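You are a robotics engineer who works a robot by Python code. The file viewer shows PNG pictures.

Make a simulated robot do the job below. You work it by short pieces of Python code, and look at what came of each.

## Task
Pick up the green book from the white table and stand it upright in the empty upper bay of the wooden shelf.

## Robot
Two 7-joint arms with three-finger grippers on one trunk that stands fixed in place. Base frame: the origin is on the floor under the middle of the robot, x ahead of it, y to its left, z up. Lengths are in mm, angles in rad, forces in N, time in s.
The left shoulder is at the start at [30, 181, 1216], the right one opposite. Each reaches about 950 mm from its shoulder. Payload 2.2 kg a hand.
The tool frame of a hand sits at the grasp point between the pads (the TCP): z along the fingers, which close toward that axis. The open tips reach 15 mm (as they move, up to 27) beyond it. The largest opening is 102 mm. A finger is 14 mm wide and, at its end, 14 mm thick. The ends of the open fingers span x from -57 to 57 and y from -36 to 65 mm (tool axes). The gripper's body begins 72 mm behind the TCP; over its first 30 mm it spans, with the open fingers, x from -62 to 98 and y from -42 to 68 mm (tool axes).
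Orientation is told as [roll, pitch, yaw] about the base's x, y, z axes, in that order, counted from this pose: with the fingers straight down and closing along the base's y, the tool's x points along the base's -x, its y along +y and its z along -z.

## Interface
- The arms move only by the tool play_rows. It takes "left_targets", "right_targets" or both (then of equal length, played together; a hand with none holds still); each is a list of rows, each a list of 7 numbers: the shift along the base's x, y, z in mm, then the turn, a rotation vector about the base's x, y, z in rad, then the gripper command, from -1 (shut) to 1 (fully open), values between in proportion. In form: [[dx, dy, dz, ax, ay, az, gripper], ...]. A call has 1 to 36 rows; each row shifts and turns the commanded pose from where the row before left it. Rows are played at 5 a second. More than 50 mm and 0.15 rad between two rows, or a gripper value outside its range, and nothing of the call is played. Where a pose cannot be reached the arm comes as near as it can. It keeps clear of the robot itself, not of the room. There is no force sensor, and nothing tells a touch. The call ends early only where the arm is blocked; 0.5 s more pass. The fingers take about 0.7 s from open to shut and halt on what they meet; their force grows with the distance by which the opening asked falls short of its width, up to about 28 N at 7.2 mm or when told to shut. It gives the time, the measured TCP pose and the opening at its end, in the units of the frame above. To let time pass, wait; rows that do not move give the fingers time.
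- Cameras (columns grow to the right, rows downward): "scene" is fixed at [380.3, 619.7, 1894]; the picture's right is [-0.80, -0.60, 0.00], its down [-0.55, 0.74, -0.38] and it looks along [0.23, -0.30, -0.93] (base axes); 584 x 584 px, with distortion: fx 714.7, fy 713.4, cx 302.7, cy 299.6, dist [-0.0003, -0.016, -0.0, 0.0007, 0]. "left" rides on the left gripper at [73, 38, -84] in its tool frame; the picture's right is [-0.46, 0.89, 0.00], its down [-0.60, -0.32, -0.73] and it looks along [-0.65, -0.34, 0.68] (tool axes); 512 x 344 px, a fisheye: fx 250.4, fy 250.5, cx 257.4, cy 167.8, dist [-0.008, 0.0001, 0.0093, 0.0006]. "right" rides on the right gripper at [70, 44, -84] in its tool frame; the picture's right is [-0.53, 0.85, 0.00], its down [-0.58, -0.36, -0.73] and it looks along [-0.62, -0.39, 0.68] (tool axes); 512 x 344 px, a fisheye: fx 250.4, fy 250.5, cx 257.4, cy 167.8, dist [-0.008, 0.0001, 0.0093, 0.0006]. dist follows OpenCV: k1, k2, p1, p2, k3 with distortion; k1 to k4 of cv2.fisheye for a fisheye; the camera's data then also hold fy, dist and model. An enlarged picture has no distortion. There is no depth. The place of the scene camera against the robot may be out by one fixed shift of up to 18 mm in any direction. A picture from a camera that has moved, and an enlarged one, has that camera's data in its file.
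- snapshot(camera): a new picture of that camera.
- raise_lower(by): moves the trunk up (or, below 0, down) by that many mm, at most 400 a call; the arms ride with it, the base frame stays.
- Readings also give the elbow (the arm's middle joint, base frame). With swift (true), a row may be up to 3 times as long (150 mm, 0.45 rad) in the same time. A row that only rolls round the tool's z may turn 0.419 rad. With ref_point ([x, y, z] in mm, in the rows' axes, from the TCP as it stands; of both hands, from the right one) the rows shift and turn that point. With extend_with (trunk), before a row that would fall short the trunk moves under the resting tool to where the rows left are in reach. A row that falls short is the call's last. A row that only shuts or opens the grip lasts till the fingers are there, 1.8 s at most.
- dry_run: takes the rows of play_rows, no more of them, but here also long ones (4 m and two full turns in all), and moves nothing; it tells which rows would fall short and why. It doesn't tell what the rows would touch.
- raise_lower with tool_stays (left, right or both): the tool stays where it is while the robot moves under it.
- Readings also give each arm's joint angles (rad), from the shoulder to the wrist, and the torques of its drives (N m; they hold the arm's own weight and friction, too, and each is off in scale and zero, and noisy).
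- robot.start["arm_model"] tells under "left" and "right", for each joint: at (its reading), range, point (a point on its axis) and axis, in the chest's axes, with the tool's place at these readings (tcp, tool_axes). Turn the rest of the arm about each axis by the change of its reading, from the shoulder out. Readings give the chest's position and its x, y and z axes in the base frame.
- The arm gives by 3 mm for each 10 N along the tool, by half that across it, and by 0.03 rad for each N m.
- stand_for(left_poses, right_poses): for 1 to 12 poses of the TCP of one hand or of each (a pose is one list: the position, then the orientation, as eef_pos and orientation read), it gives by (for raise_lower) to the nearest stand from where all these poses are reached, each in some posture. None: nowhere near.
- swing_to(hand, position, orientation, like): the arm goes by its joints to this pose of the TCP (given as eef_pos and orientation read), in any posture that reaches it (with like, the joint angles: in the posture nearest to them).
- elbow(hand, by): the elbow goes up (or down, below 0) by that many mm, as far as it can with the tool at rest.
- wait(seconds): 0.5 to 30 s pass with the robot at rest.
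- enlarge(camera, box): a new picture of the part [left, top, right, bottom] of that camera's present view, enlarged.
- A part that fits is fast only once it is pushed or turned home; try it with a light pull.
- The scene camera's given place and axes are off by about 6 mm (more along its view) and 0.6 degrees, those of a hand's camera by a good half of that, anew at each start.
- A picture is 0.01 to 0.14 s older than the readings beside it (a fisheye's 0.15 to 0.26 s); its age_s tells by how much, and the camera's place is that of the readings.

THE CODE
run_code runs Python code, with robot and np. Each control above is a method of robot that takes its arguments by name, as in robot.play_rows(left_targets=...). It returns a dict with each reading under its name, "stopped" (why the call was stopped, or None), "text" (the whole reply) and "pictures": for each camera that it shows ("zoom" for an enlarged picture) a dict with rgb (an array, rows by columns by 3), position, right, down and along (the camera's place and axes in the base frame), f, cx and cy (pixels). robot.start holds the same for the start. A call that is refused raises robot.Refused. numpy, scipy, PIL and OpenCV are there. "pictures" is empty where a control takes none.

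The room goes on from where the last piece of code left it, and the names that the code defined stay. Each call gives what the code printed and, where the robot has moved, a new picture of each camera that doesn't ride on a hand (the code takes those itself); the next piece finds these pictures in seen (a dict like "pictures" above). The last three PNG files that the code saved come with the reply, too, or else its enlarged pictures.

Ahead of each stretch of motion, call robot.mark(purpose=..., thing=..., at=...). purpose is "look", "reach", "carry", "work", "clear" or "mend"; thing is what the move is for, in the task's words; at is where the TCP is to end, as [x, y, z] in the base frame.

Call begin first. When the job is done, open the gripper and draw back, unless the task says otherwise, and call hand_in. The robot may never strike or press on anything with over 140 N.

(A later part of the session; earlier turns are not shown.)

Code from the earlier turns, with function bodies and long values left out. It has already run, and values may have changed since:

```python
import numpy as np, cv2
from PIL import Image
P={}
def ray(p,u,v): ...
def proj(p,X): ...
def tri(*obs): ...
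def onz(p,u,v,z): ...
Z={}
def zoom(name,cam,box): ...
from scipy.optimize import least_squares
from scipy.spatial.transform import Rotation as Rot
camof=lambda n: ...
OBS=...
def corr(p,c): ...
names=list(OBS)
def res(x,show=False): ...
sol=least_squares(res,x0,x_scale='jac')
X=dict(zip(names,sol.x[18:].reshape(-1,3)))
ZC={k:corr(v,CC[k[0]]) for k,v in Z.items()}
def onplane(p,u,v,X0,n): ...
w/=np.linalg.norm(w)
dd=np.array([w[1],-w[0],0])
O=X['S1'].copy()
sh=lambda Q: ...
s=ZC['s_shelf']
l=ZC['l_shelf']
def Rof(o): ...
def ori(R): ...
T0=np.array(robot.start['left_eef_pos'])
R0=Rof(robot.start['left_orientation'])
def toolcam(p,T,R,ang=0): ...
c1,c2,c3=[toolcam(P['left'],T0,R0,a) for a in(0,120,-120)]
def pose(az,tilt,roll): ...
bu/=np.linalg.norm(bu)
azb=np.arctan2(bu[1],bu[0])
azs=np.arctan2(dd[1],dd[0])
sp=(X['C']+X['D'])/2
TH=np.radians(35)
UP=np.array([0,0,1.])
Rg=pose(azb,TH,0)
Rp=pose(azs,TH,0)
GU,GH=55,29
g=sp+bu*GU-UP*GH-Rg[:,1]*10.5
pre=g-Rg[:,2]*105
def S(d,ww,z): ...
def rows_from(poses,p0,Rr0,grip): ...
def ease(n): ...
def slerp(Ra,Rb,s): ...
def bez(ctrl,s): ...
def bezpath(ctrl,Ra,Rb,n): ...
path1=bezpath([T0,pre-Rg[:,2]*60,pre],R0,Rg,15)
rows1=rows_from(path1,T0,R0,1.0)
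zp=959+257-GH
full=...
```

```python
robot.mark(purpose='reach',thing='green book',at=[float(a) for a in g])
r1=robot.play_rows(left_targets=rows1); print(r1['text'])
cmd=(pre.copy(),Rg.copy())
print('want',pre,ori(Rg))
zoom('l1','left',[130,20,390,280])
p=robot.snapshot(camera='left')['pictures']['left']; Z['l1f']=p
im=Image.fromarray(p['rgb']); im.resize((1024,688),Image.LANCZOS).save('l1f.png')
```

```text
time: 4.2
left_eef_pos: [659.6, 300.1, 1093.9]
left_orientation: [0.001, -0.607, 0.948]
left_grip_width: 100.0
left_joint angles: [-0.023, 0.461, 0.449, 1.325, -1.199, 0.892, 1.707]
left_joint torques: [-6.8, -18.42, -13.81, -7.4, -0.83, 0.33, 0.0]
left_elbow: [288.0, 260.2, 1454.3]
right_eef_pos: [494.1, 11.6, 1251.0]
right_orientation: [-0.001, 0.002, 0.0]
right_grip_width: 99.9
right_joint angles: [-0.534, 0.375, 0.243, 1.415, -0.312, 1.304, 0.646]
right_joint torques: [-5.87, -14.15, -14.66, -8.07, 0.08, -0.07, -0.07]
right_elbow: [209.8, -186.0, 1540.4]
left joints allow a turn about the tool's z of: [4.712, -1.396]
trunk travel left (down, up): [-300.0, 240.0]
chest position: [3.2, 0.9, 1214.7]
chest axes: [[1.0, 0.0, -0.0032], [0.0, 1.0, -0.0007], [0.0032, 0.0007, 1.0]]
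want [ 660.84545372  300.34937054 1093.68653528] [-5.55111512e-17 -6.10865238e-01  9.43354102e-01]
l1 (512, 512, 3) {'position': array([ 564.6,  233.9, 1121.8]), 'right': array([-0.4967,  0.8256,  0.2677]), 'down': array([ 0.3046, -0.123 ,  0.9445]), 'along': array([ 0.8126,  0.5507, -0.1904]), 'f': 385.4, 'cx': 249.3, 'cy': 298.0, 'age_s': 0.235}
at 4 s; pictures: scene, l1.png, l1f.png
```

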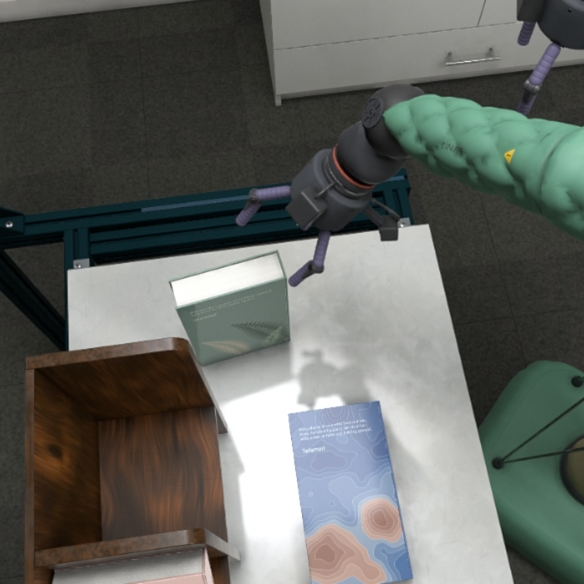

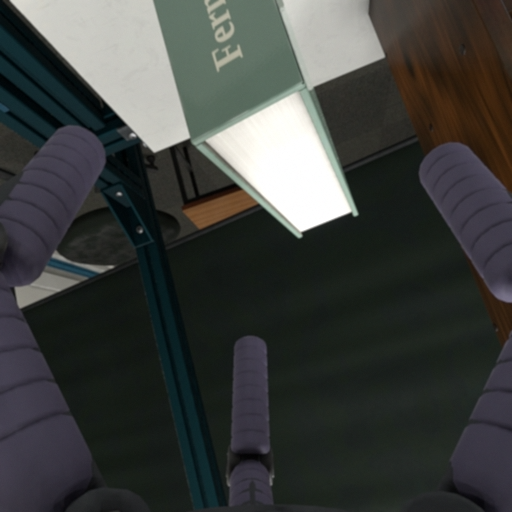

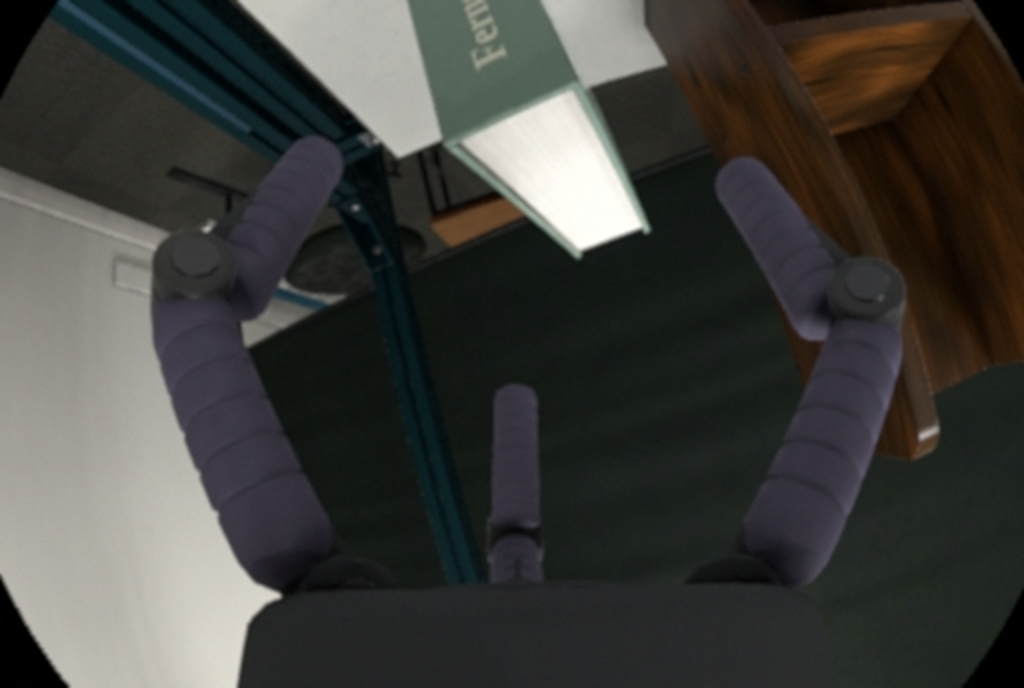

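```python
for k,uv in dict(A=(357,215),B=(301,237),C=(312,89),D=(192,141),T2=(153,152)).items():
    OBS[k].append(('l1',)+uv); print(k,uv,proj(Z['l1'],X[k]).round(1))
TP={z:(T0,R0) for z in Z if z[0]=='l'}
for z in('l1','l1f'): TP[z]=(np.array(r1['left_eef_pos']),Rof(r1['left_orientation']))
def cam(z,C):
    c=C[z[0]]
    if z[0]=='l':
        R=TP[z][1]; c=np.r_[R@c[:3],R@c[3:]]
    return corr(Z[z],c)
def res(x,show=False):
    C={'s':x[0:6],'l':x[6:12],'r':x[12:18]}; X=dict(zip(names,x[18:].reshape(-1,3)))
    out=[]
    for n in names:
        for z,u,v in OBS[n]:
            p=cam(z,C); o,d=ray(p,u,v); w_=X[n]-o; e=w_-d*(w_@d); out+=list(e/0.8)
            if show and np.linalg.norm(e)>0.9: print(n,z,np.linalg.norm(e).round(1),end='; ')
    out+=list(C['s'][:3]/10)+list(C['s'][3:]/0.008)
    for k in 'lr': out+=list(C[k][:3]/2.5)+list(C[k][3:]/0.006)
    tz=[X[k][2] for k in('E','F','T1','T2','S1','S2','V1','V2')]
    out+=list((np.array(tz)-np.mean(tz))/1.0)
    tz=[X[k][2] for k in 'ABCD']; out+=list((np.array(tz)-np.mean(tz))/1.0)
    out+=list((X['A']-X['F'])[:2]/1)+list((X['C']-X['E'])[:2]/1)
    return np.array(out)
sol=least_squares(res,sol.x,x_scale='jac'); res(sol.x,True); print()
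CC={'s':sol.x[0:6],'l':sol.x[6:12],'r':sol.x[12:18]}; print({k:v.round(4) for k,v in CC.items()})
X=dict(zip(names,sol.x[18:].reshape(-1,3)))
T1,R1=TP['l1']
for k,v in X.items(): print(k,v.round(1),'tool',(R1.T@(v-T1)).round(1) if k in 'ABCDEF' else '')
```

```text
A (357, 215) [352.5 216.5]
B (301, 237) [296.9 237.7]
C (312, 89) [294.4  86.1]
D (192, 141) [184.4 144.4]
T2 (153, 152) [152.8 153.8]
C l_book 2.1; C l1 1.7; T1 l_d 1.3; T2 r_book 1.4; T2 l1 1.0; 
{'s': array([ 3.3098e+00, -3.6620e-01,  6.1624e+00, -2.0000e-04, -7.3000e-03,
       -9.0000e-04]), 'l': array([ 1.3637e+00, -2.7839e+00, -2.1075e+00,  4.5000e-03, -5.1000e-03,
        1.4000e-03]), 'r': array([-1.5574e+00,  2.1680e+00, -2.0290e+00,  2.0000e-04, -9.7000e-03,
       -8.4000e-03])}
A [ 727.4  443.2 1040.1] tool [-97.3  28.3 133.1]
B [ 760.3  419.  1039.7] tool [-96.6 -12.5 133.1]
C [ 636.8  322.3 1040.5] tool [26.6 31.4 46.6]
D [ 671.7  296.6 1038.9] tool [ 27.9 -11.9  47.6]
E [638.1 322.  783.9] tool [172.5  29.9 257.7]
F [727.3 443.3 783.7] tool [ 48.9  28.2 343.7]
T1 [573.6   1.9 783.8] tool 
T2 [1025.1  448.2  783.3] tool 
BB1 [563.2 427.8 809.8] tool 
BB2 [461.5 326.4 811.3] tool 
S1 [625.7 502.9 783.6] tool 
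S2 [634.8 493.1 784. ] tool 
S3 [624.  504.2 961.3] tool 
V1 [490.  639.4 783.7] tool 
V2 [499.1 629.9 783.7] tool
at 4 s; pictures: none, as the robot has not moved
```

```python
g2=pre+Rg[:,2]*102
robot.mark(purpose='reach',thing='green book',at=[float(a) for a in g2])
rows=rows_from(bezpath([pre,g2],Rg,Rg,6),pre,Rg,1.0)+[[0,0,0,0,0,0,1.0],[0,0,0,0,0,0,-1.0]]
r2=robot.play_rows(left_targets=rows); print(r2['text']); cmd=(g2.copy(),Rg.copy())
def snapL(n,r):
    p=robot.snapshot(camera='left')['pictures']['left']; Z[n]=p; TP[n]=(np.array(r['left_eef_pos']),Rof(r['left_orientation']))
    Image.fromarray(p['rgb']).resize((1024,688),Image.LANCZOS).save(n+'.png')
snapL('l2f',r2)
zoom('s2','scene',[150,200,350,400]); zoom('r2','right',[385,0,512,100])
```

```text
time: 7.2
left_eef_pos: [691.9, 346.7, 1014.3]
left_orientation: [0.001, -0.607, 0.948]
left_grip_width: 60.1
left_joint angles: [0.101, 0.637, 0.456, 1.178, -1.276, 0.791, 1.705]
left_joint torques: [-6.91, -20.8, -14.63, -7.51, -0.84, 0.36, 0.04]
left_elbow: [322.9, 277.5, 1393.2]
right_eef_pos: [494.2, 11.6, 1250.9]
right_orientation: [-0.001, 0.002, 0.0]
right_grip_width: 99.9
right_joint angles: [-0.534, 0.375, 0.243, 1.415, -0.312, 1.304, 0.646]
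right_joint torques: [-6.03, -14.24, -14.98, -7.32, 0.04, 0.04, -0.04]
right_elbow: [209.8, -186.0, 1540.4]
left joints allow a turn about the tool's z of: [4.712, -1.396]
trunk travel left (down, up): [-300.0, 240.0]
chest position: [3.4, 1.0, 1214.7]
chest axes: [[1.0, 0.0, -0.0034], [0.0, 1.0, -0.0007], [0.0034, 0.0007, 1.0]]
s2 (584, 584, 3) {'position': array([ 380.3,  619.7, 1894. ]), 'right': array([-0.8016, -0.5979,  0.    ]), 'down': array([-0.5532,  0.7416, -0.3796]), 'along': array([ 0.227 , -0.3043, -0.9251]), 'f': 2081.9, 'cx': 445.6, 'cy': 290.7, 'age_s': 0.092}
r2 (512, 512, 3) {'position': array([ 424.4,   54.8, 1335.8]), 'right': array([ 0.534 ,  0.8455, -0.0024]), 'down': array([ 0.5794, -0.3638,  0.7294]), 'along': array([ 0.6157, -0.3908, -0.6841]), 'f': 278.5, 'cx': -85.5, 'cy': 597.1, 'age_s': 0.181}
at 7 s; pictures: scene, l2f.png, s2.png, r2.png
```

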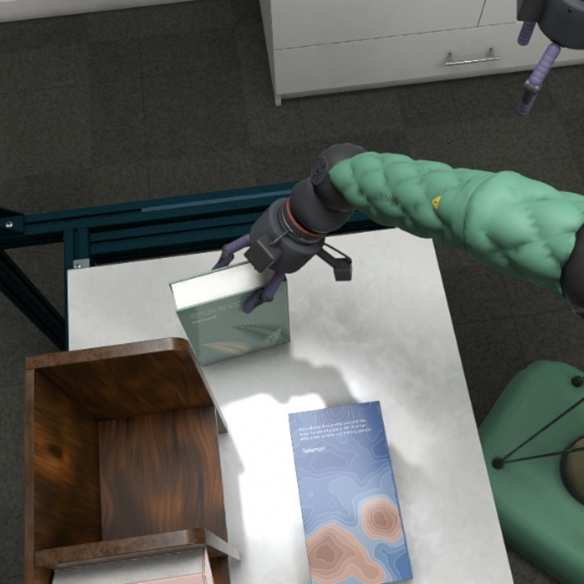

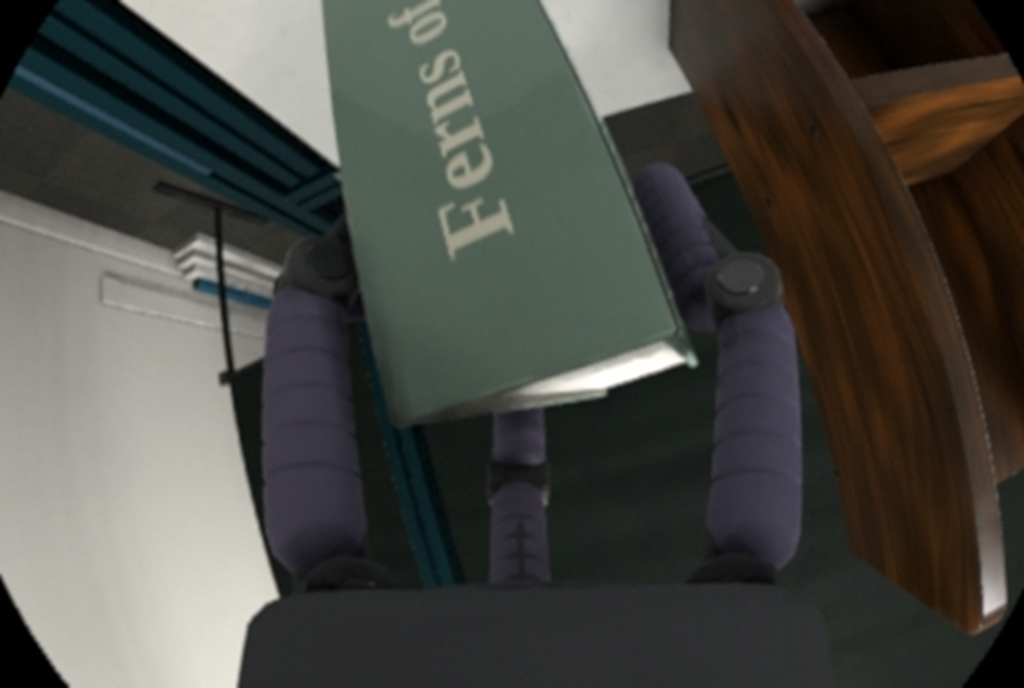

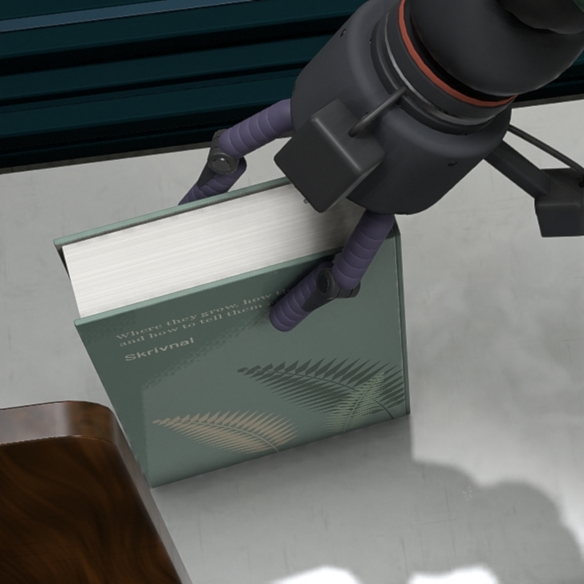

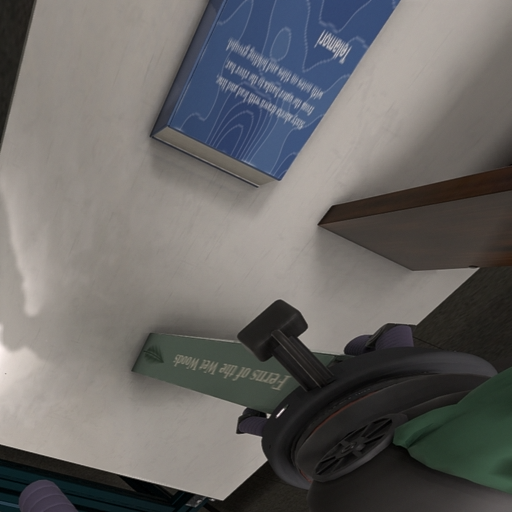

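```python
w=(X['V2']-X['S1']+X['V1']-X['S2']); w[2]=0; w/=np.linalg.norm(w); dd=np.array([w[1],-w[0],0]); O=X['S1'].copy(); O[2]=0
azs=np.arctan2(dd[1],dd[0]); print(np.degrees(azs))
T2,R2=TP['l2f']
BK=[X[k] for k in 'ABCD']; BK+= [b*[1,1,0]+[0,0,783.7] for b in BK]
BKt=np.array([R2.T@(b-T2) for b in BK]); print(BKt.round(1))
bu=(X['A']+X['B']-X['C']-X['D']); bu[2]=0; bu/=np.linalg.norm(bu); print(np.degrees(np.arctan2(bu[1],bu[0])))
Rp=pose(azs,TH,0)
front=S(-128,81,1222)
robot.mark(purpose='carry',thing='green book',at=[float(a) for a in S(53,81,1192.5)])
lift=g2+UP*55-bu*8
rows=rows_from(bezpath([g2,g2+UP*30,lift],Rg,Rg,5),g2,Rg,-1.0)
r3=robot.play_rows(left_targets=rows); print(r3['text']); cmd=(lift.copy(),Rg.copy())
snapL('l3f',r3)
zoom('s3','scene',[150,200,350,400]); zoom('r3','right',[385,0,512,100])
```

```text
44.79496523012975
[[-96.1  27.4  35.4]
 [-95.4 -13.4  35.4]
 [ 27.7  30.6 -51.2]
 [ 29.  -12.8 -50.1]
 [ 50.1  27.2 246. ]
 [ 50.6 -13.6 245.6]
 [174.2  30.4 159.8]
 [174.6 -13.  159.5]]
53.6283955841961
time: 8.6
left_eef_pos: [689.3, 342.2, 1066.9]
left_orientation: [0.0, -0.607, 0.946]
left_grip_width: 60.1
left_joint angles: [0.061, 0.562, 0.426, 1.213, -1.201, 0.841, 1.632]
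left_joint torques: [-8.1, -22.2, -15.69, -8.6, -1.18, 0.34, 0.06]
left_elbow: [303.2, 274.2, 1424.6]
right_eef_pos: [494.3, 11.7, 1250.9]
right_orientation: [-0.001, 0.002, 0.0]
right_grip_width: 99.9
right_joint angles: [-0.534, 0.375, 0.243, 1.415, -0.312, 1.304, 0.646]
right_joint torques: [-5.94, -13.88, -14.89, -7.55, 0.02, -0.08, -0.03]
right_elbow: [209.8, -186.0, 1540.4]
left joints allow a turn about the tool's z of: [4.712, -1.396]
trunk travel left (down, up): [-300.0, 240.0]
chest position: [3.6, 1.2, 1214.7]
chest axes: [[1.0, 0.0, -0.0036], [0.0, 1.0, -0.0009], [0.0036, 0.0009, 1.0]]
s3 (584, 584, 3) {'position': array([ 380.3,  619.7, 1894. ]), 'right': array([-0.8016, -0.5979,  0.    ]), 'down': array([-0.5532,  0.7416, -0.3796]), 'along': array([ 0.227 , -0.3043, -0.9251]), 'f': 2081.9, 'cx': 445.6, 'cy': 290.7, 'age_s': 0.088}
r3 (512, 512, 3) {'position': array([ 424.5,   54.9, 1335.8]), 'right': array([ 0.534 ,  0.8454, -0.0026]), 'down': array([ 0.5795, -0.3637,  0.7293]), 'along': array([ 0.6156, -0.391 , -0.6842]), 'f': 278.5, 'cx': -85.5, 'cy': 597.1, 'age_s': 0.176}
at 9 s; pictures: scene, l3f.png, s3.png, r3.png
```

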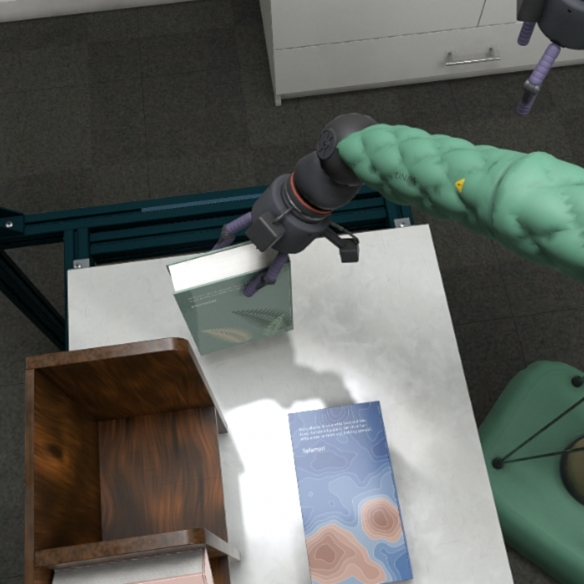

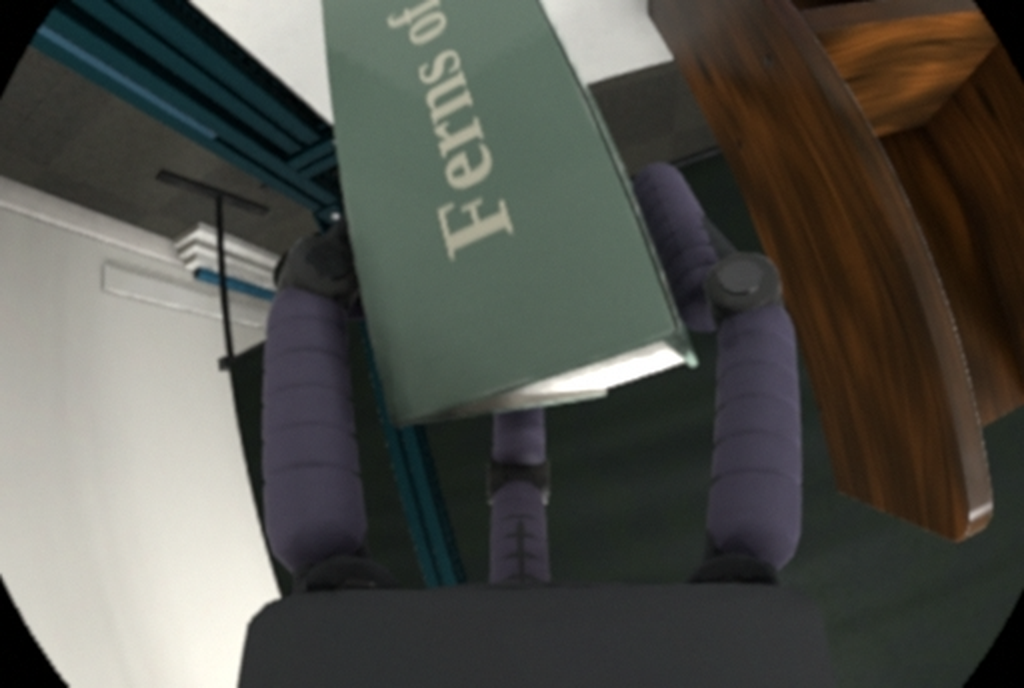

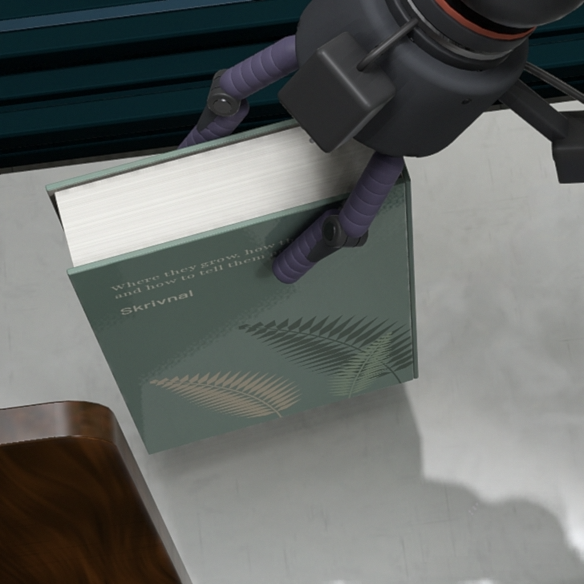

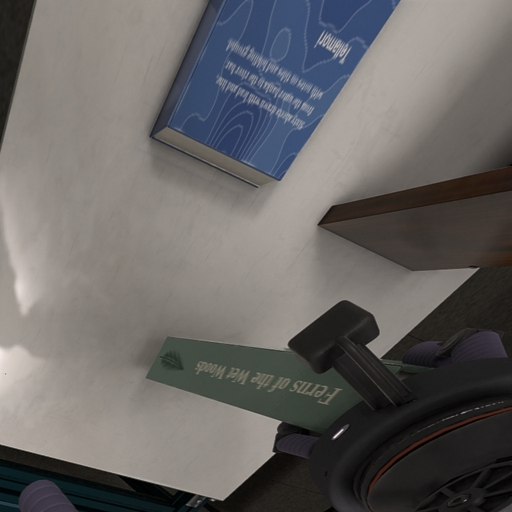

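```python
def boxdist(Q,lo,hi): return np.linalg.norm(np.maximum(0,np.maximum(np.array(lo)-Q,Q-np.array(hi))),axis=-1).min()
edges=[(0,1),(0,2),(1,3),(2,3),(4,5),(4,6),(5,7),(6,7),(0,4),(1,5),(2,6),(3,7)]
BE=np.concatenate([np.linspace(BKt[a],BKt[b],20) for a,b in edges])
def clear(p,R):
    Q=BE@R.T+p; Qs=np.c_[(Q-O)@dd,(Q-O)@w,Q[:,2]]
    return [round(boxdist(Qs,lo,hi)) for lo,hi in [((0,-14,780),(170,0,1202)),((0,180,780),(170,194,1202)),((0,0,945),(170,390,962)),((157,0,780),(170,390,1202))]]
print(sh(lift))
front=S(-122,81,1220)
path=bezpath([lift,S(-110,-165,1160),S(-175,-60,1222),S(-165,75,1222),front],Rg,Rp,15)
for p,R in path: print(sh(p),clear(p,R))
rows=rows_from(path,lift,Rg,-1.0)
print(max(np.linalg.norm(r[:3]) for r in rows))
dr=robot.dry_run(left_targets=rows)['text']; print(dr)
assert min(min(clear(p,R)) for p,R in path)>=20 and 'every row is in reach' in dr
r4=robot.play_rows(left_targets=rows); print(r4['text']); cmd=(front.copy(),Rp.copy())
snapL('l4f',r4)
zoom('s4','scene',[130,324,390,584]); zoom('r4','right',[400,0,512,180])
```

```text
[ -67.9 -160.3 1065.1]
[ -69.6 -160.4 1068.9] [104, 298, 118, 177]
[ -74.6 -160.1 1079.6] [104, 298, 118, 181]
[ -83.  -157.3 1096. ] [102, 296, 116, 186]
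[ -94.4 -149.9 1116.3] [95, 289, 110, 191]
[-107.8 -136.1 1138.2] [84, 277, 98, 195]
[-121.7 -115.4 1159.3] [69, 259, 82, 198]
[-134.2  -89.  1177.9] [54, 236, 65, 201]
[-144.1  -58.6 1193.1] [47, 209, 52, 205]
[-150.5  -26.5 1204.6] [51, 181, 53, 209]
[-152.9    5.  1212.6] [53, 153, 57, 210]
[-151.    33.7 1217.5] [56, 127, 57, 208]
[-144.9   57.3 1219.9] [64, 104, 53, 202]
[-135.5   73.3 1220.5] [70, 86, 46, 193]
[-126.    80.  1220.2] [72, 77, 38, 183]
[-122.   81. 1220.] [71, 75, 35, 179]
35.3937822745421
every row is in reach
time: 12.0
left_eef_pos: [480.5, 473.9, 1219.5]
left_orientation: [-0.001, -0.609, 0.788]
left_grip_width: 0.0
left_joint angles: [0.325, -0.168, 0.372, 1.798, -0.997, 0.637, 1.065]
left_joint torques: [-1.7, -10.26, -11.85, -8.48, -0.57, -0.28, -0.04]
left_elbow: [70.8, 317.6, 1549.4]
right_eef_pos: [494.2, 11.9, 1250.9]
right_orientation: [-0.001, 0.002, 0.0]
right_grip_width: 99.9
right_joint angles: [-0.531, 0.379, 0.241, 1.414, -0.312, 1.304, 0.644]
right_joint torques: [-5.75, -14.66, -15.13, -7.66, 0.02, -0.05, -0.05]
right_elbow: [209.9, -185.1, 1537.7]
left joints allow a turn about the tool's z of: [4.014, -2.094]
trunk travel left (down, up): [-300.0, 240.0]
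chest position: [2.4, -0.2, 1212.9]
chest axes: [[1.0, 0.0, -0.0025], [-0.0001, 1.0, -0.0012], [0.0025, 0.0012, 1.0]]
s4 (584, 584, 3) {'position': array([ 380.3,  619.7, 1894. ]), 'right': array([-0.8016, -0.5979,  0.    ]), 'down': array([-0.5532,  0.7416, -0.3796]), 'along': array([ 0.227 , -0.3043, -0.9251]), 'f': 1600.1, 'cx': 387.8, 'cy': -54.7, 'age_s': 0.11}
r4 (512, 512, 3) {'position': array([ 424.3,   55. , 1335.7]), 'right': array([ 0.534 ,  0.8455, -0.0024]), 'down': array([ 0.5793, -0.3637,  0.7295]), 'along': array([ 0.6158, -0.3909, -0.684 ]), 'f': 230.5, 'cx': 17.5, 'cy': 494.1, 'age_s': 0.165}
at 12 s; pictures: scene, l4f.png, s4.png, r4.png
```

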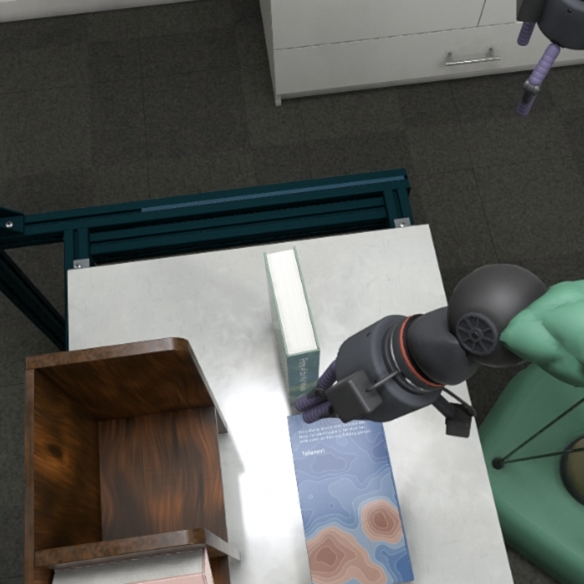

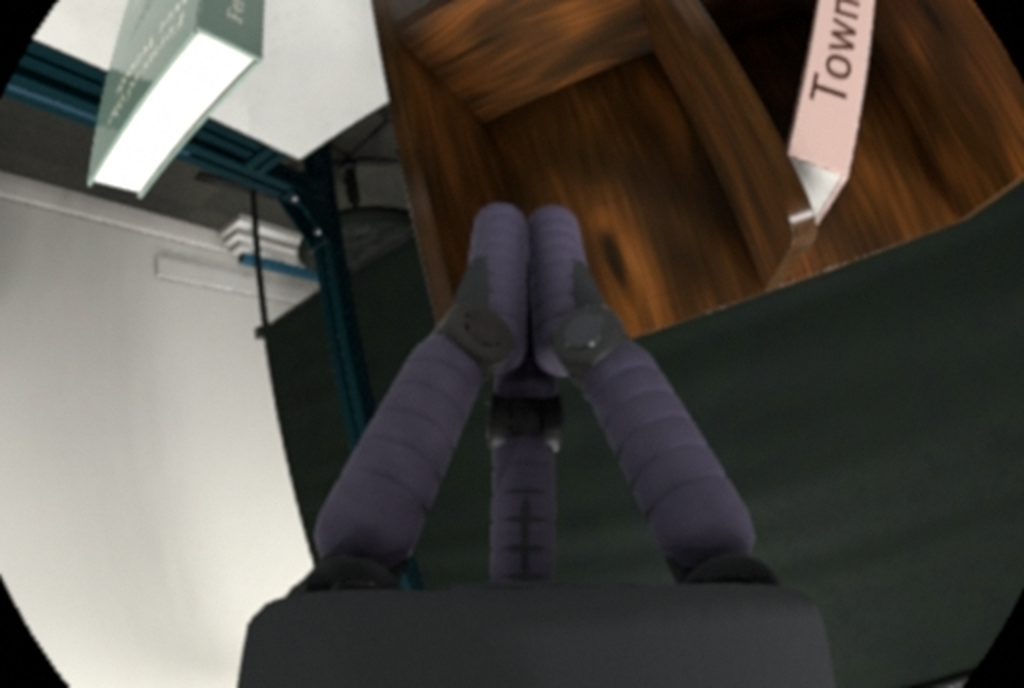

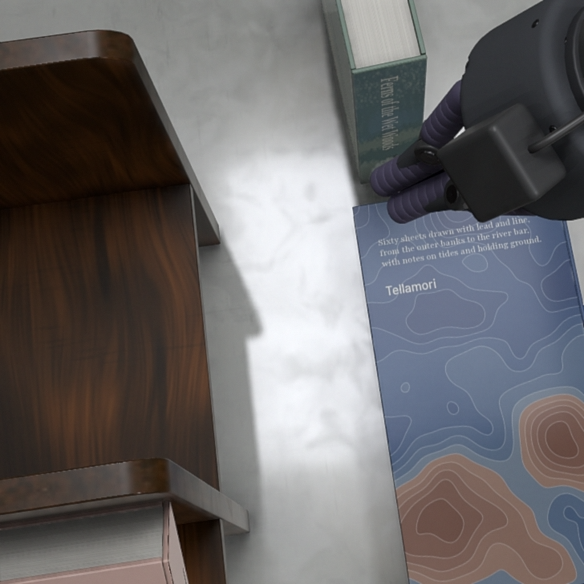

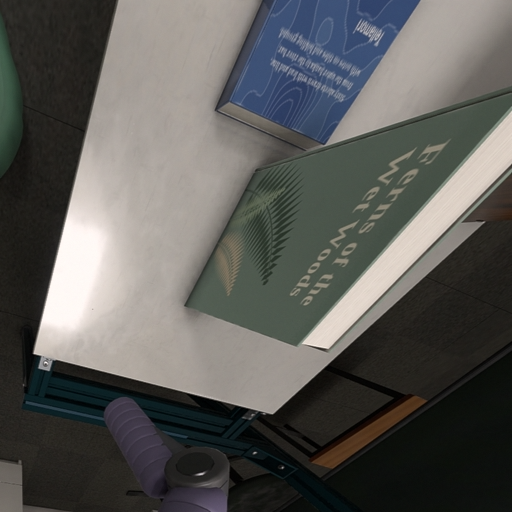

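```python
zoom('s5','scene',[225,240,405,420])
zoom('l5','left',[30,0,160,110]); TP['l5']=TP['l4f']
zoom('r5','right',[400,0,512,140])
```

```text
s5 (584, 584, 3) {'position': array([ 380.3,  619.7, 1894. ]), 'right': array([-0.8016, -0.5979,  0.    ]), 'down': array([-0.5532,  0.7416, -0.3796]), 'along': array([ 0.227 , -0.3043, -0.9251]), 'f': 2314.5, 'cx': 252.3, 'cy': 193.2, 'age_s': 0.11}
l5 (512, 512, 3) {'position': array([ 376. ,  423.1, 1248.3]), 'right': array([-0.3581,  0.8945,  0.2677]), 'down': array([ 0.2797, -0.1707,  0.9448]), 'along': array([ 0.8908,  0.4133, -0.189 ]), 'f': 414.9, 'cx': 685.5, 'cy': 560.2, 'age_s': 0.232}
r5 (512, 512, 3) {'position': array([ 424.3,   55. , 1335.7]), 'right': array([ 0.534 ,  0.8455, -0.0024]), 'down': array([ 0.5793, -0.3637,  0.7295]), 'along': array([ 0.6158, -0.3909, -0.684 ]), 'f': 253.6, 'cx': -32.1, 'cy': 543.7, 'age_s': 0.165}
at 12 s; pictures: s5.png, l5.png, r5.png
```

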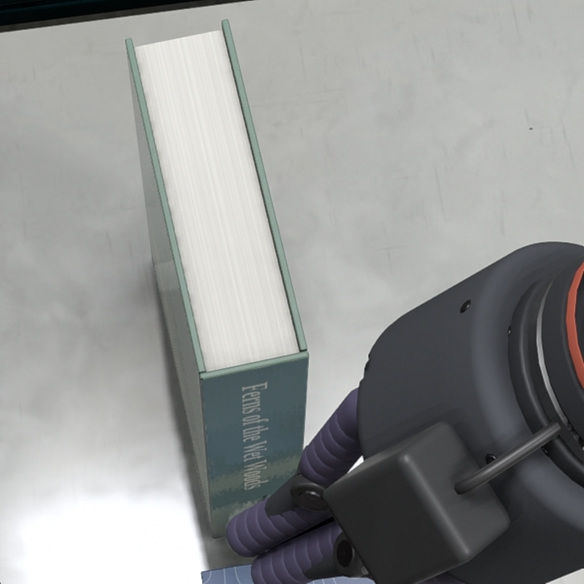

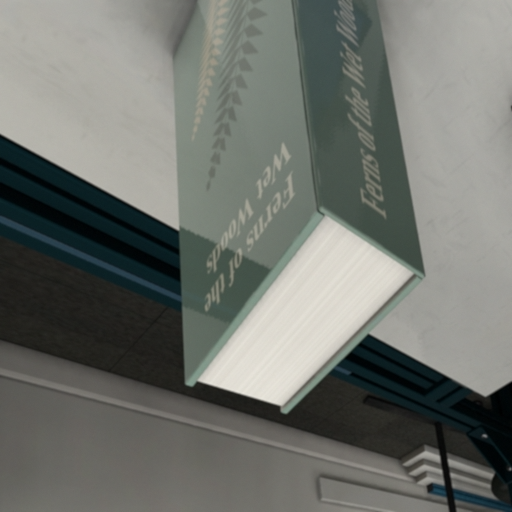

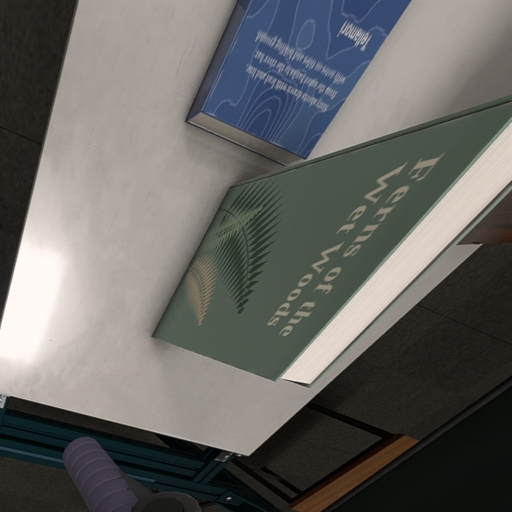

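```python
s,l,r=cam('s5',CC),cam('l5',CC),cam('r5',CC)
N={}
for k,o in dict(A=[(s,126,39),(l,286,413),(r,309,386)],B=[(s,227,19),(l,186,384),(r,275,380)],C=[(s,200,376),(l,425,276)],D=[(s,308,353),(l,319,210)],H=[(r,152,335),(l,174,55)]).items():
    N[k],e=tri(*o); print(k,N[k],e,sh(N[k]))
print('G',onz(r,230,187,783.7),'H',onz(r,152,335,783.7))
print('blue',onz(s,201,572,809.8),X['BB1'].round(1), onz(r,200,110,811),X['BB2'].round(1))
bu2=N['A']+N['B']-N['C']-N['D']; bu2[2]=0; bu2/=np.linalg.norm(bu2); az2=np.arctan2(bu2[1],bu2[0]); print(np.degrees(az2))
sp2=(N['C']+N['D'])/2; print(sp2)
for t,u,h in ((10,72,50),(15,68,46),(20,62,44),(25,58,42),(30,52,42),(35,46,44)):
    tt=np.radians(t); Ra,Rb=pose(az2,tt,0),pose(azs,tt,0)
    ga=sp2+bu2*u-UP*h-Ra[:,1]*9; pl=S(u,81,961.5+257-h)
    print(t,robot.stand_for(left_poses=[list(ga)+list(ori(Ra)),list(pl)+list(ori(Rb)),list(pl+UP*25)+list(ori(Rb)),list(pl-Rb[:,2]*100)+list(ori(Rb))])['text'],end=' | ')
    print(robot.dry_run(left_targets=rows_from([(ga-Ra[:,2]*100,Ra),(ga,Ra),(ga+UP*200,Ra),(S(-120,81,pl[2]+25),Rb),(pl+UP*25,Rb),(pl,Rb),(pl-Rb[:,2]*100,Rb)],cmd[0],cmd[1],1.0))['text'])
```

```text
A [ 685.4  311.5 1037.1] [1.3, 2.2, 1.8] [ -92.5 -177.9 1037.1]
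B [ 657.3  279.4 1037.6] [1.4, 1.6, 0.6] [-135.  -180.8 1037.6]
C [ 570.7  411.2 1041.2] [1.4, 1.4] [-103.6  -26.3 1041.2]
D [ 542.5  378.7 1042.6] [1.0, 1.0] [-146.5  -29.5 1042.6]
H [659.4 282.5 776.9] [0.4, 0.4] [-131.3 -180.1  776.9]
G [544.4 376.4 783.7] H [656.2 279.6 783.7]
blue [562.  431.3 809.8] [563.2 427.8 809.8] [460.9 328.8 811. ] [461.5 326.4 811.3]
-40.928637083114396
[ 556.6   394.95 1041.9 ]
10 by: None | every row is in reach
15 by: 200.0 | every row is in reach
20 by: 200.0 | every row is in reach
25 by: 200.0 | every row is in reach
30 by: 100.0 | every row is in reach
35 by: 100.0 | every row is in reach
at 12 s; pictures: scene
```

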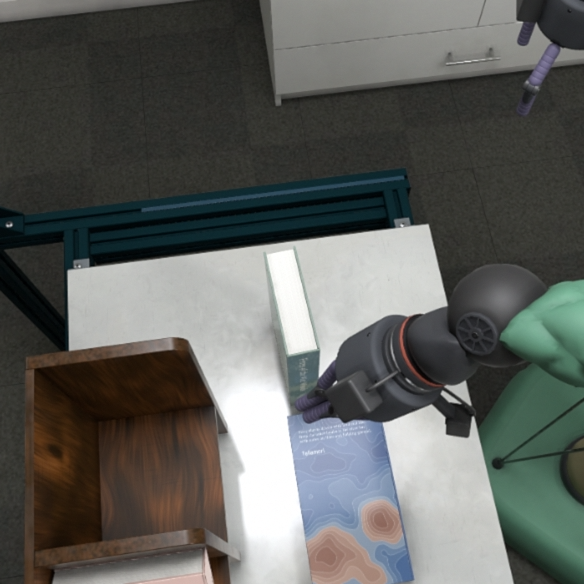

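```python
c=toolcam(cam('l2f',CC),*TP['l2f'])
print(c['position'])
nx=np.array([1.,0,0])
for nm,(ul,ur,v) in dict(base=(710,802,520),mid=(712,800,440),mid2=(713,798,380),kn=(714,792,325),dist=(640,697,200)).items():
    m=onplane(c,(ul+ur)/4,v/2,[0,0,0],nx)
    a,b=ray(c,ul/2,v/2)[1],ray(c,ur/2,v/2)[1]
    print(nm,m,'half width',round(np.linalg.norm(m-c['position'])*np.arccos(a@b)/2,1))
print('tip',onplane(c,660/2,166/2,[0,0,0],nx),'heel',onplane(c,702/2,328/2,[0,0,0],nx),'housing',onplane(c,738/2,555/2,[0,0,0],nx))
for k in range(8): print(k,proj(c,BKt[k]).round(0)*2)
```

```text
[ 75.9225264   37.23211453 -86.35280869]
base [  0.   37.9 -62.4] half width 7.2
mid [  0.   41.1 -49.2] half width 7.4
mid2 [  0.   44.2 -38. ] half width 7.7
kn [  0.   47.4 -26.3] half width 7.6
dist [ 0.  41.2 20.7] half width 7.4
tip [ 0.  43.  37.7] heel [  0.   37.8 -22.9] housing [  0.   34.1 -67. ]
0 [690. 376.]
1 [598. 404.]
2 [656. 378.]
3 [368. 448.]
4 [522. -36.]
5 [462.  -8.]
6 [ 390. -242.]
7 [ 306. -186.]
at 12 s; pictures: none, as the robot has not moved
```

```python
TH=np.radians(17); GU,GH=68,37
Rg=pose(az2,TH,0); Rp=pose(azs,TH,0)
top=np.array([sp2[0],sp2[1],1040.3])
g=top+bu2*GU-UP*GH-Rg[:,1]*9.5
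pre=g-Rg[:,2]*98
robot.mark(purpose='mend',thing='green book',at=[float(a) for a in g])
path=bezpath([cmd[0],pre-Rg[:,2]*80,pre],cmd[1],Rg,17)
grip=list(np.clip(np.linspace(-0.6,2.6,17),-1,1))
rows=rows_from(path,cmd[0],cmd[1],[float(a) for a in grip])
print(max(np.linalg.norm(r[:3]) for r in rows),max(np.linalg.norm(r[3:6]) for r in rows))
dr=robot.dry_run(left_targets=rows)['text']; print(dr); assert 'every row is in reach' in dr
r6=robot.play_rows(left_targets=rows); print(r6['text']); cmd=(pre.copy(),Rg.copy()); print('want',pre,ori(Rg))
snapL('l6f',r6)
zoom('l6','left',[130,20,390,280]); TP['l6']=TP['l6f']
```

```text
18.058857969821933 0.13733148961933822
every row is in reach
time: 15.9
left_eef_pos: [578.2, 361.6, 1097.3]
left_orientation: [0.0, -0.298, -0.707]
left_grip_width: 99.6
left_joint angles: [0.339, 0.394, 0.169, 1.524, -0.094, 0.792, -1.028]
left_joint torques: [-5.93, -18.52, -12.49, -7.26, 0.01, -0.18, 0.07]
left_elbow: [222.8, 350.2, 1485.2]
right_eef_pos: [494.1, 11.9, 1251.0]
right_orientation: [-0.001, 0.002, 0.0]
right_grip_width: 99.9
right_joint angles: [-0.532, 0.375, 0.243, 1.415, -0.312, 1.304, 0.646]
right_joint torques: [-5.91, -13.83, -14.85, -7.79, 0.01, 0.05, -0.04]
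right_elbow: [210.0, -184.0, 1536.6]
left joints allow a turn about the tool's z of: [1.92, -4.014]
trunk travel left (down, up): [-300.0, 240.0]
chest position: [3.6, 1.2, 1214.1]
chest axes: [[1.0, 0.0, -0.0031], [0.0, 1.0, -0.0013], [0.0031, 0.0013, 1.0]]
want [ 580.10449352  361.99517819 1097.01786608] [ 0.         -0.29670597 -0.71433948]
l6 (512, 512, 3) {'position': array([ 530.2,  453.3, 1157.3]), 'right': array([0.913 , 0.3849, 0.1353]), 'down': array([ 0.0714, -0.4774,  0.8758]), 'along': array([ 0.4017, -0.7899, -0.4633]), 'f': 385.4, 'cx': 249.3, 'cy': 298.0, 'age_s': 0.236}
at 16 s; pictures: scene, l6f.png, l6.png
```

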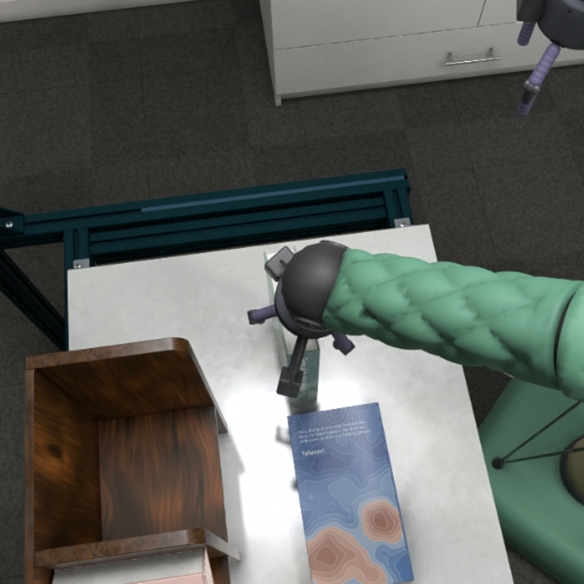

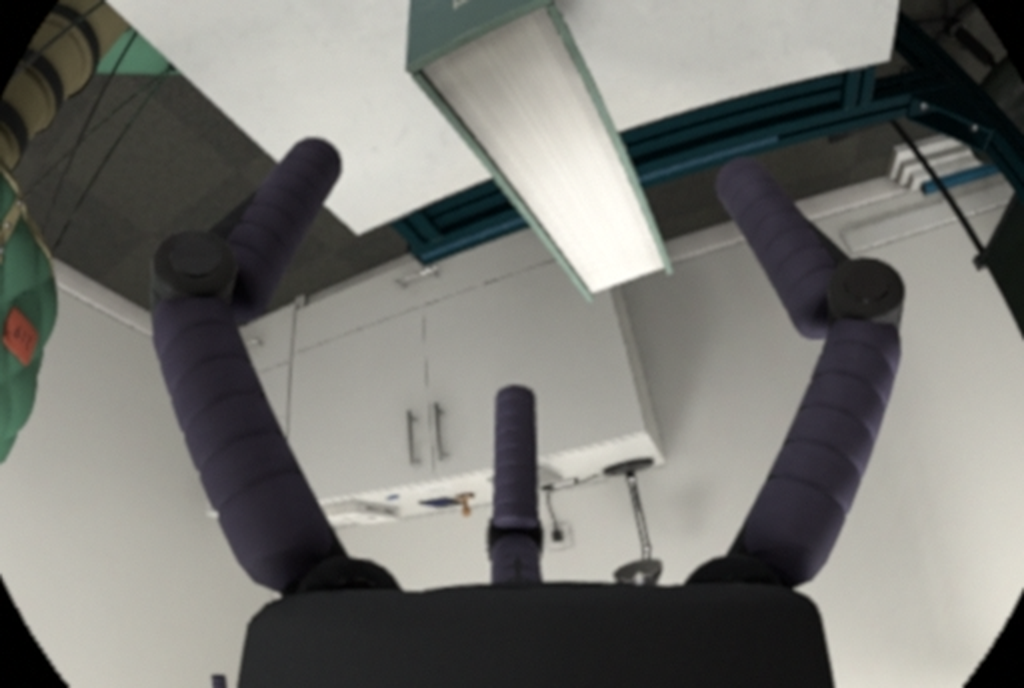

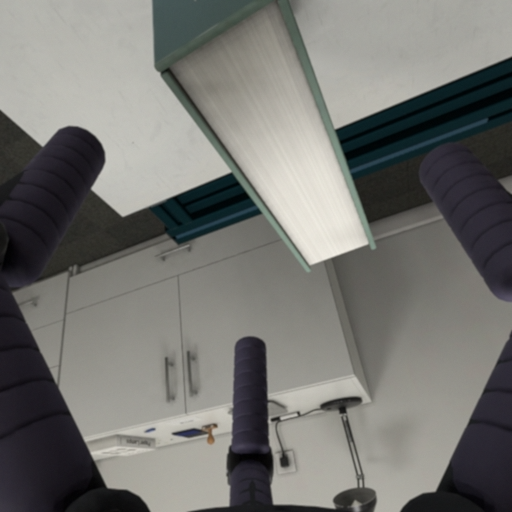

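```python
OBS.update({'A2':[('s5',126,39),('l5',286,413),('r5',309,386),('l6',375,249)],'B2':[('s5',227,19),('l5',186,384),('r5',275,380),('l6',307,272)],'C2':[('s5',200,376),('l5',425,276),('l6f',279,1)],'D2':[('s5',308,353),('l5',319,210),('l6',155,68)]})
OBS['T1'].append(('l6',123,217)); OBS['T2']+= [('l6f',445.5,30.5),('l5',487,397)]
names=list(OBS)
x0=np.concatenate([sol.x]+[N[k] for k in 'ABCD'])
res0=res
def res2(x,show=False):
    Xx=dict(zip(names,x[18:].reshape(-1,3))); tz=np.array([Xx[k][2] for k in('A','B','C','D','A2','B2','C2','D2')])
    return np.r_[res0(x,show),tz-tz.mean()]
sol=least_squares(res2,x0,x_scale='jac',loss='soft_l1'); res2(sol.x,True); print()
CC={'s':sol.x[0:6],'l':sol.x[6:12],'r':sol.x[12:18]}; print({k:v.round(4) for k,v in CC.items()})
X=dict(zip(names,sol.x[18:].reshape(-1,3)))
T6,R6=TP['l6']
for k,v in X.items(): print(k,v.round(1),'tool',(R6.T@(v-T6)).round(1) if k in('A2','B2','C2','D2') else '')
```

```text
B l_book 0.9; C l_book 2.4; C r_book 0.9; C l1 1.7; D l1 1.4; T1 l_d 1.0; T2 r_book 1.1; T2 l1 3.7; T2 l5 2.0; A2 r5 2.4; C2 l6f 1.3; D2 l6 1.0; 
{'s': array([ 2.7620e+00,  1.2717e+00,  8.9578e+00,  1.0000e-04, -7.8000e-03,
        3.0000e-03]), 'l': array([-3.3330e-01, -2.5587e+00, -5.3695e+00,  2.5000e-03, -1.8000e-03,
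       -2.2000e-03]), 'r': array([ 4.8300e-01,  3.3007e+00,  1.5980e-01,  1.0000e-04, -1.0100e-02,
       -4.4000e-03])}
A [ 728.4  446.1 1041.6] tool 
B [ 761.5  421.9 1041.3] tool 
C [ 638.4  324.9 1041.6] tool 
D [ 673.3  298.9 1040.5] tool 
E [639.8 324.4 784.7] tool 
F [728.4 446.2 784.5] tool 
T1 [576.1   3.5 784.5] tool 
T2 [1027.3  453.1  784.2] tool 
BB1 [564.1 430.1 811.1] tool 
BB2 [462.6 328.1 812.6] tool 
S1 [626.5 505.5 784.6] tool 
S2 [635.7 495.8 785. ] tool 
S3 [624.5 506.7 963.5] tool 
V1 [490.2 641.8 784.7] tool 
V2 [499.3 632.3 784.7] tool 
A2 [ 686.2  313.3 1040.6] tool [-91.9  33.4  87.5]
B2 [ 658.   280.9 1040.5] tool [-91.4  -9.5  87.5]
C2 [ 572.9  412.1 1040.9] tool [51.7 35.  43.1]
D2 [ 544.3  379.2 1041.2] tool [52.  -8.6 42.8]
at 16 s; pictures: none, as the robot has not moved
```

```python
Rg2=Rot.from_euler('z',-0.007).as_matrix()@Rg
g2=pre+Rg[:,2]*98+Rg[:,1]*3.5
robot.mark(purpose='mend',thing='green book',at=[float(a) for a in g2])
rows=rows_from(bezpath([pre,pre+Rg[:,2]*30+Rg[:,1]*3.5,g2],Rg,Rg2,6),pre,Rg,1.0)+[[0,0,0,0,0,0,1.0],[0,0,0,0,0,0,-1.0]]
r7=robot.play_rows(left_targets=rows); print(r7['text']); cmd=(g2.copy(),Rg2.copy())
snapL('l7f',r7)
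zoom('s7','scene',[225,240,405,420]); zoom('r7','right',[400,0,512,180])
```

```text
time: 18.8
left_eef_pos: [602.2, 344.2, 1005.0]
left_orientation: [0.0, -0.298, -0.715]
left_grip_width: 59.9
left_joint angles: [0.351, 0.552, 0.232, 1.454, -0.105, 0.642, -1.03]
left_joint torques: [-6.09, -19.5, -12.28, -5.88, 0.03, -0.29, 0.06]
left_elbow: [271.6, 356.9, 1434.8]
right_eef_pos: [494.2, 12.0, 1250.9]
right_orientation: [-0.001, 0.002, 0.0]
right_grip_width: 99.9
right_joint angles: [-0.532, 0.377, 0.243, 1.415, -0.312, 1.304, 0.646]
right_joint torques: [-5.75, -14.06, -14.71, -7.52, 0.02, -0.04, -0.05]
right_elbow: [208.1, -185.2, 1537.5]
left joints allow a turn about the tool's z of: [1.92, -4.014]
trunk travel left (down, up): [-300.0, 240.0]
chest position: [3.6, 1.1, 1214.1]
chest axes: [[1.0, 0.0, -0.003], [0.0, 1.0, -0.0012], [0.003, 0.0012, 1.0]]
s7 (584, 584, 3) {'position': array([ 380.3,  619.7, 1894. ]), 'right': array([-0.8016, -0.5979,  0.    ]), 'down': array([-0.5532,  0.7416, -0.3796]), 'along': array([ 0.227 , -0.3043, -0.9251]), 'f': 2314.5, 'cx': 252.3, 'cy': 193.2, 'age_s': 0.087}
r7 (512, 512, 3) {'position': array([ 424.4,   55.1, 1335.8]), 'right': array([ 0.5341,  0.8454, -0.0026]), 'down': array([ 0.5794, -0.3637,  0.7295]), 'along': array([ 0.6157, -0.3911, -0.684 ]), 'f': 230.5, 'cx': 17.5, 'cy': 494.1, 'age_s': 0.175}
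at 19 s; pictures: scene, l7f.png, s7.png, r7.png
```

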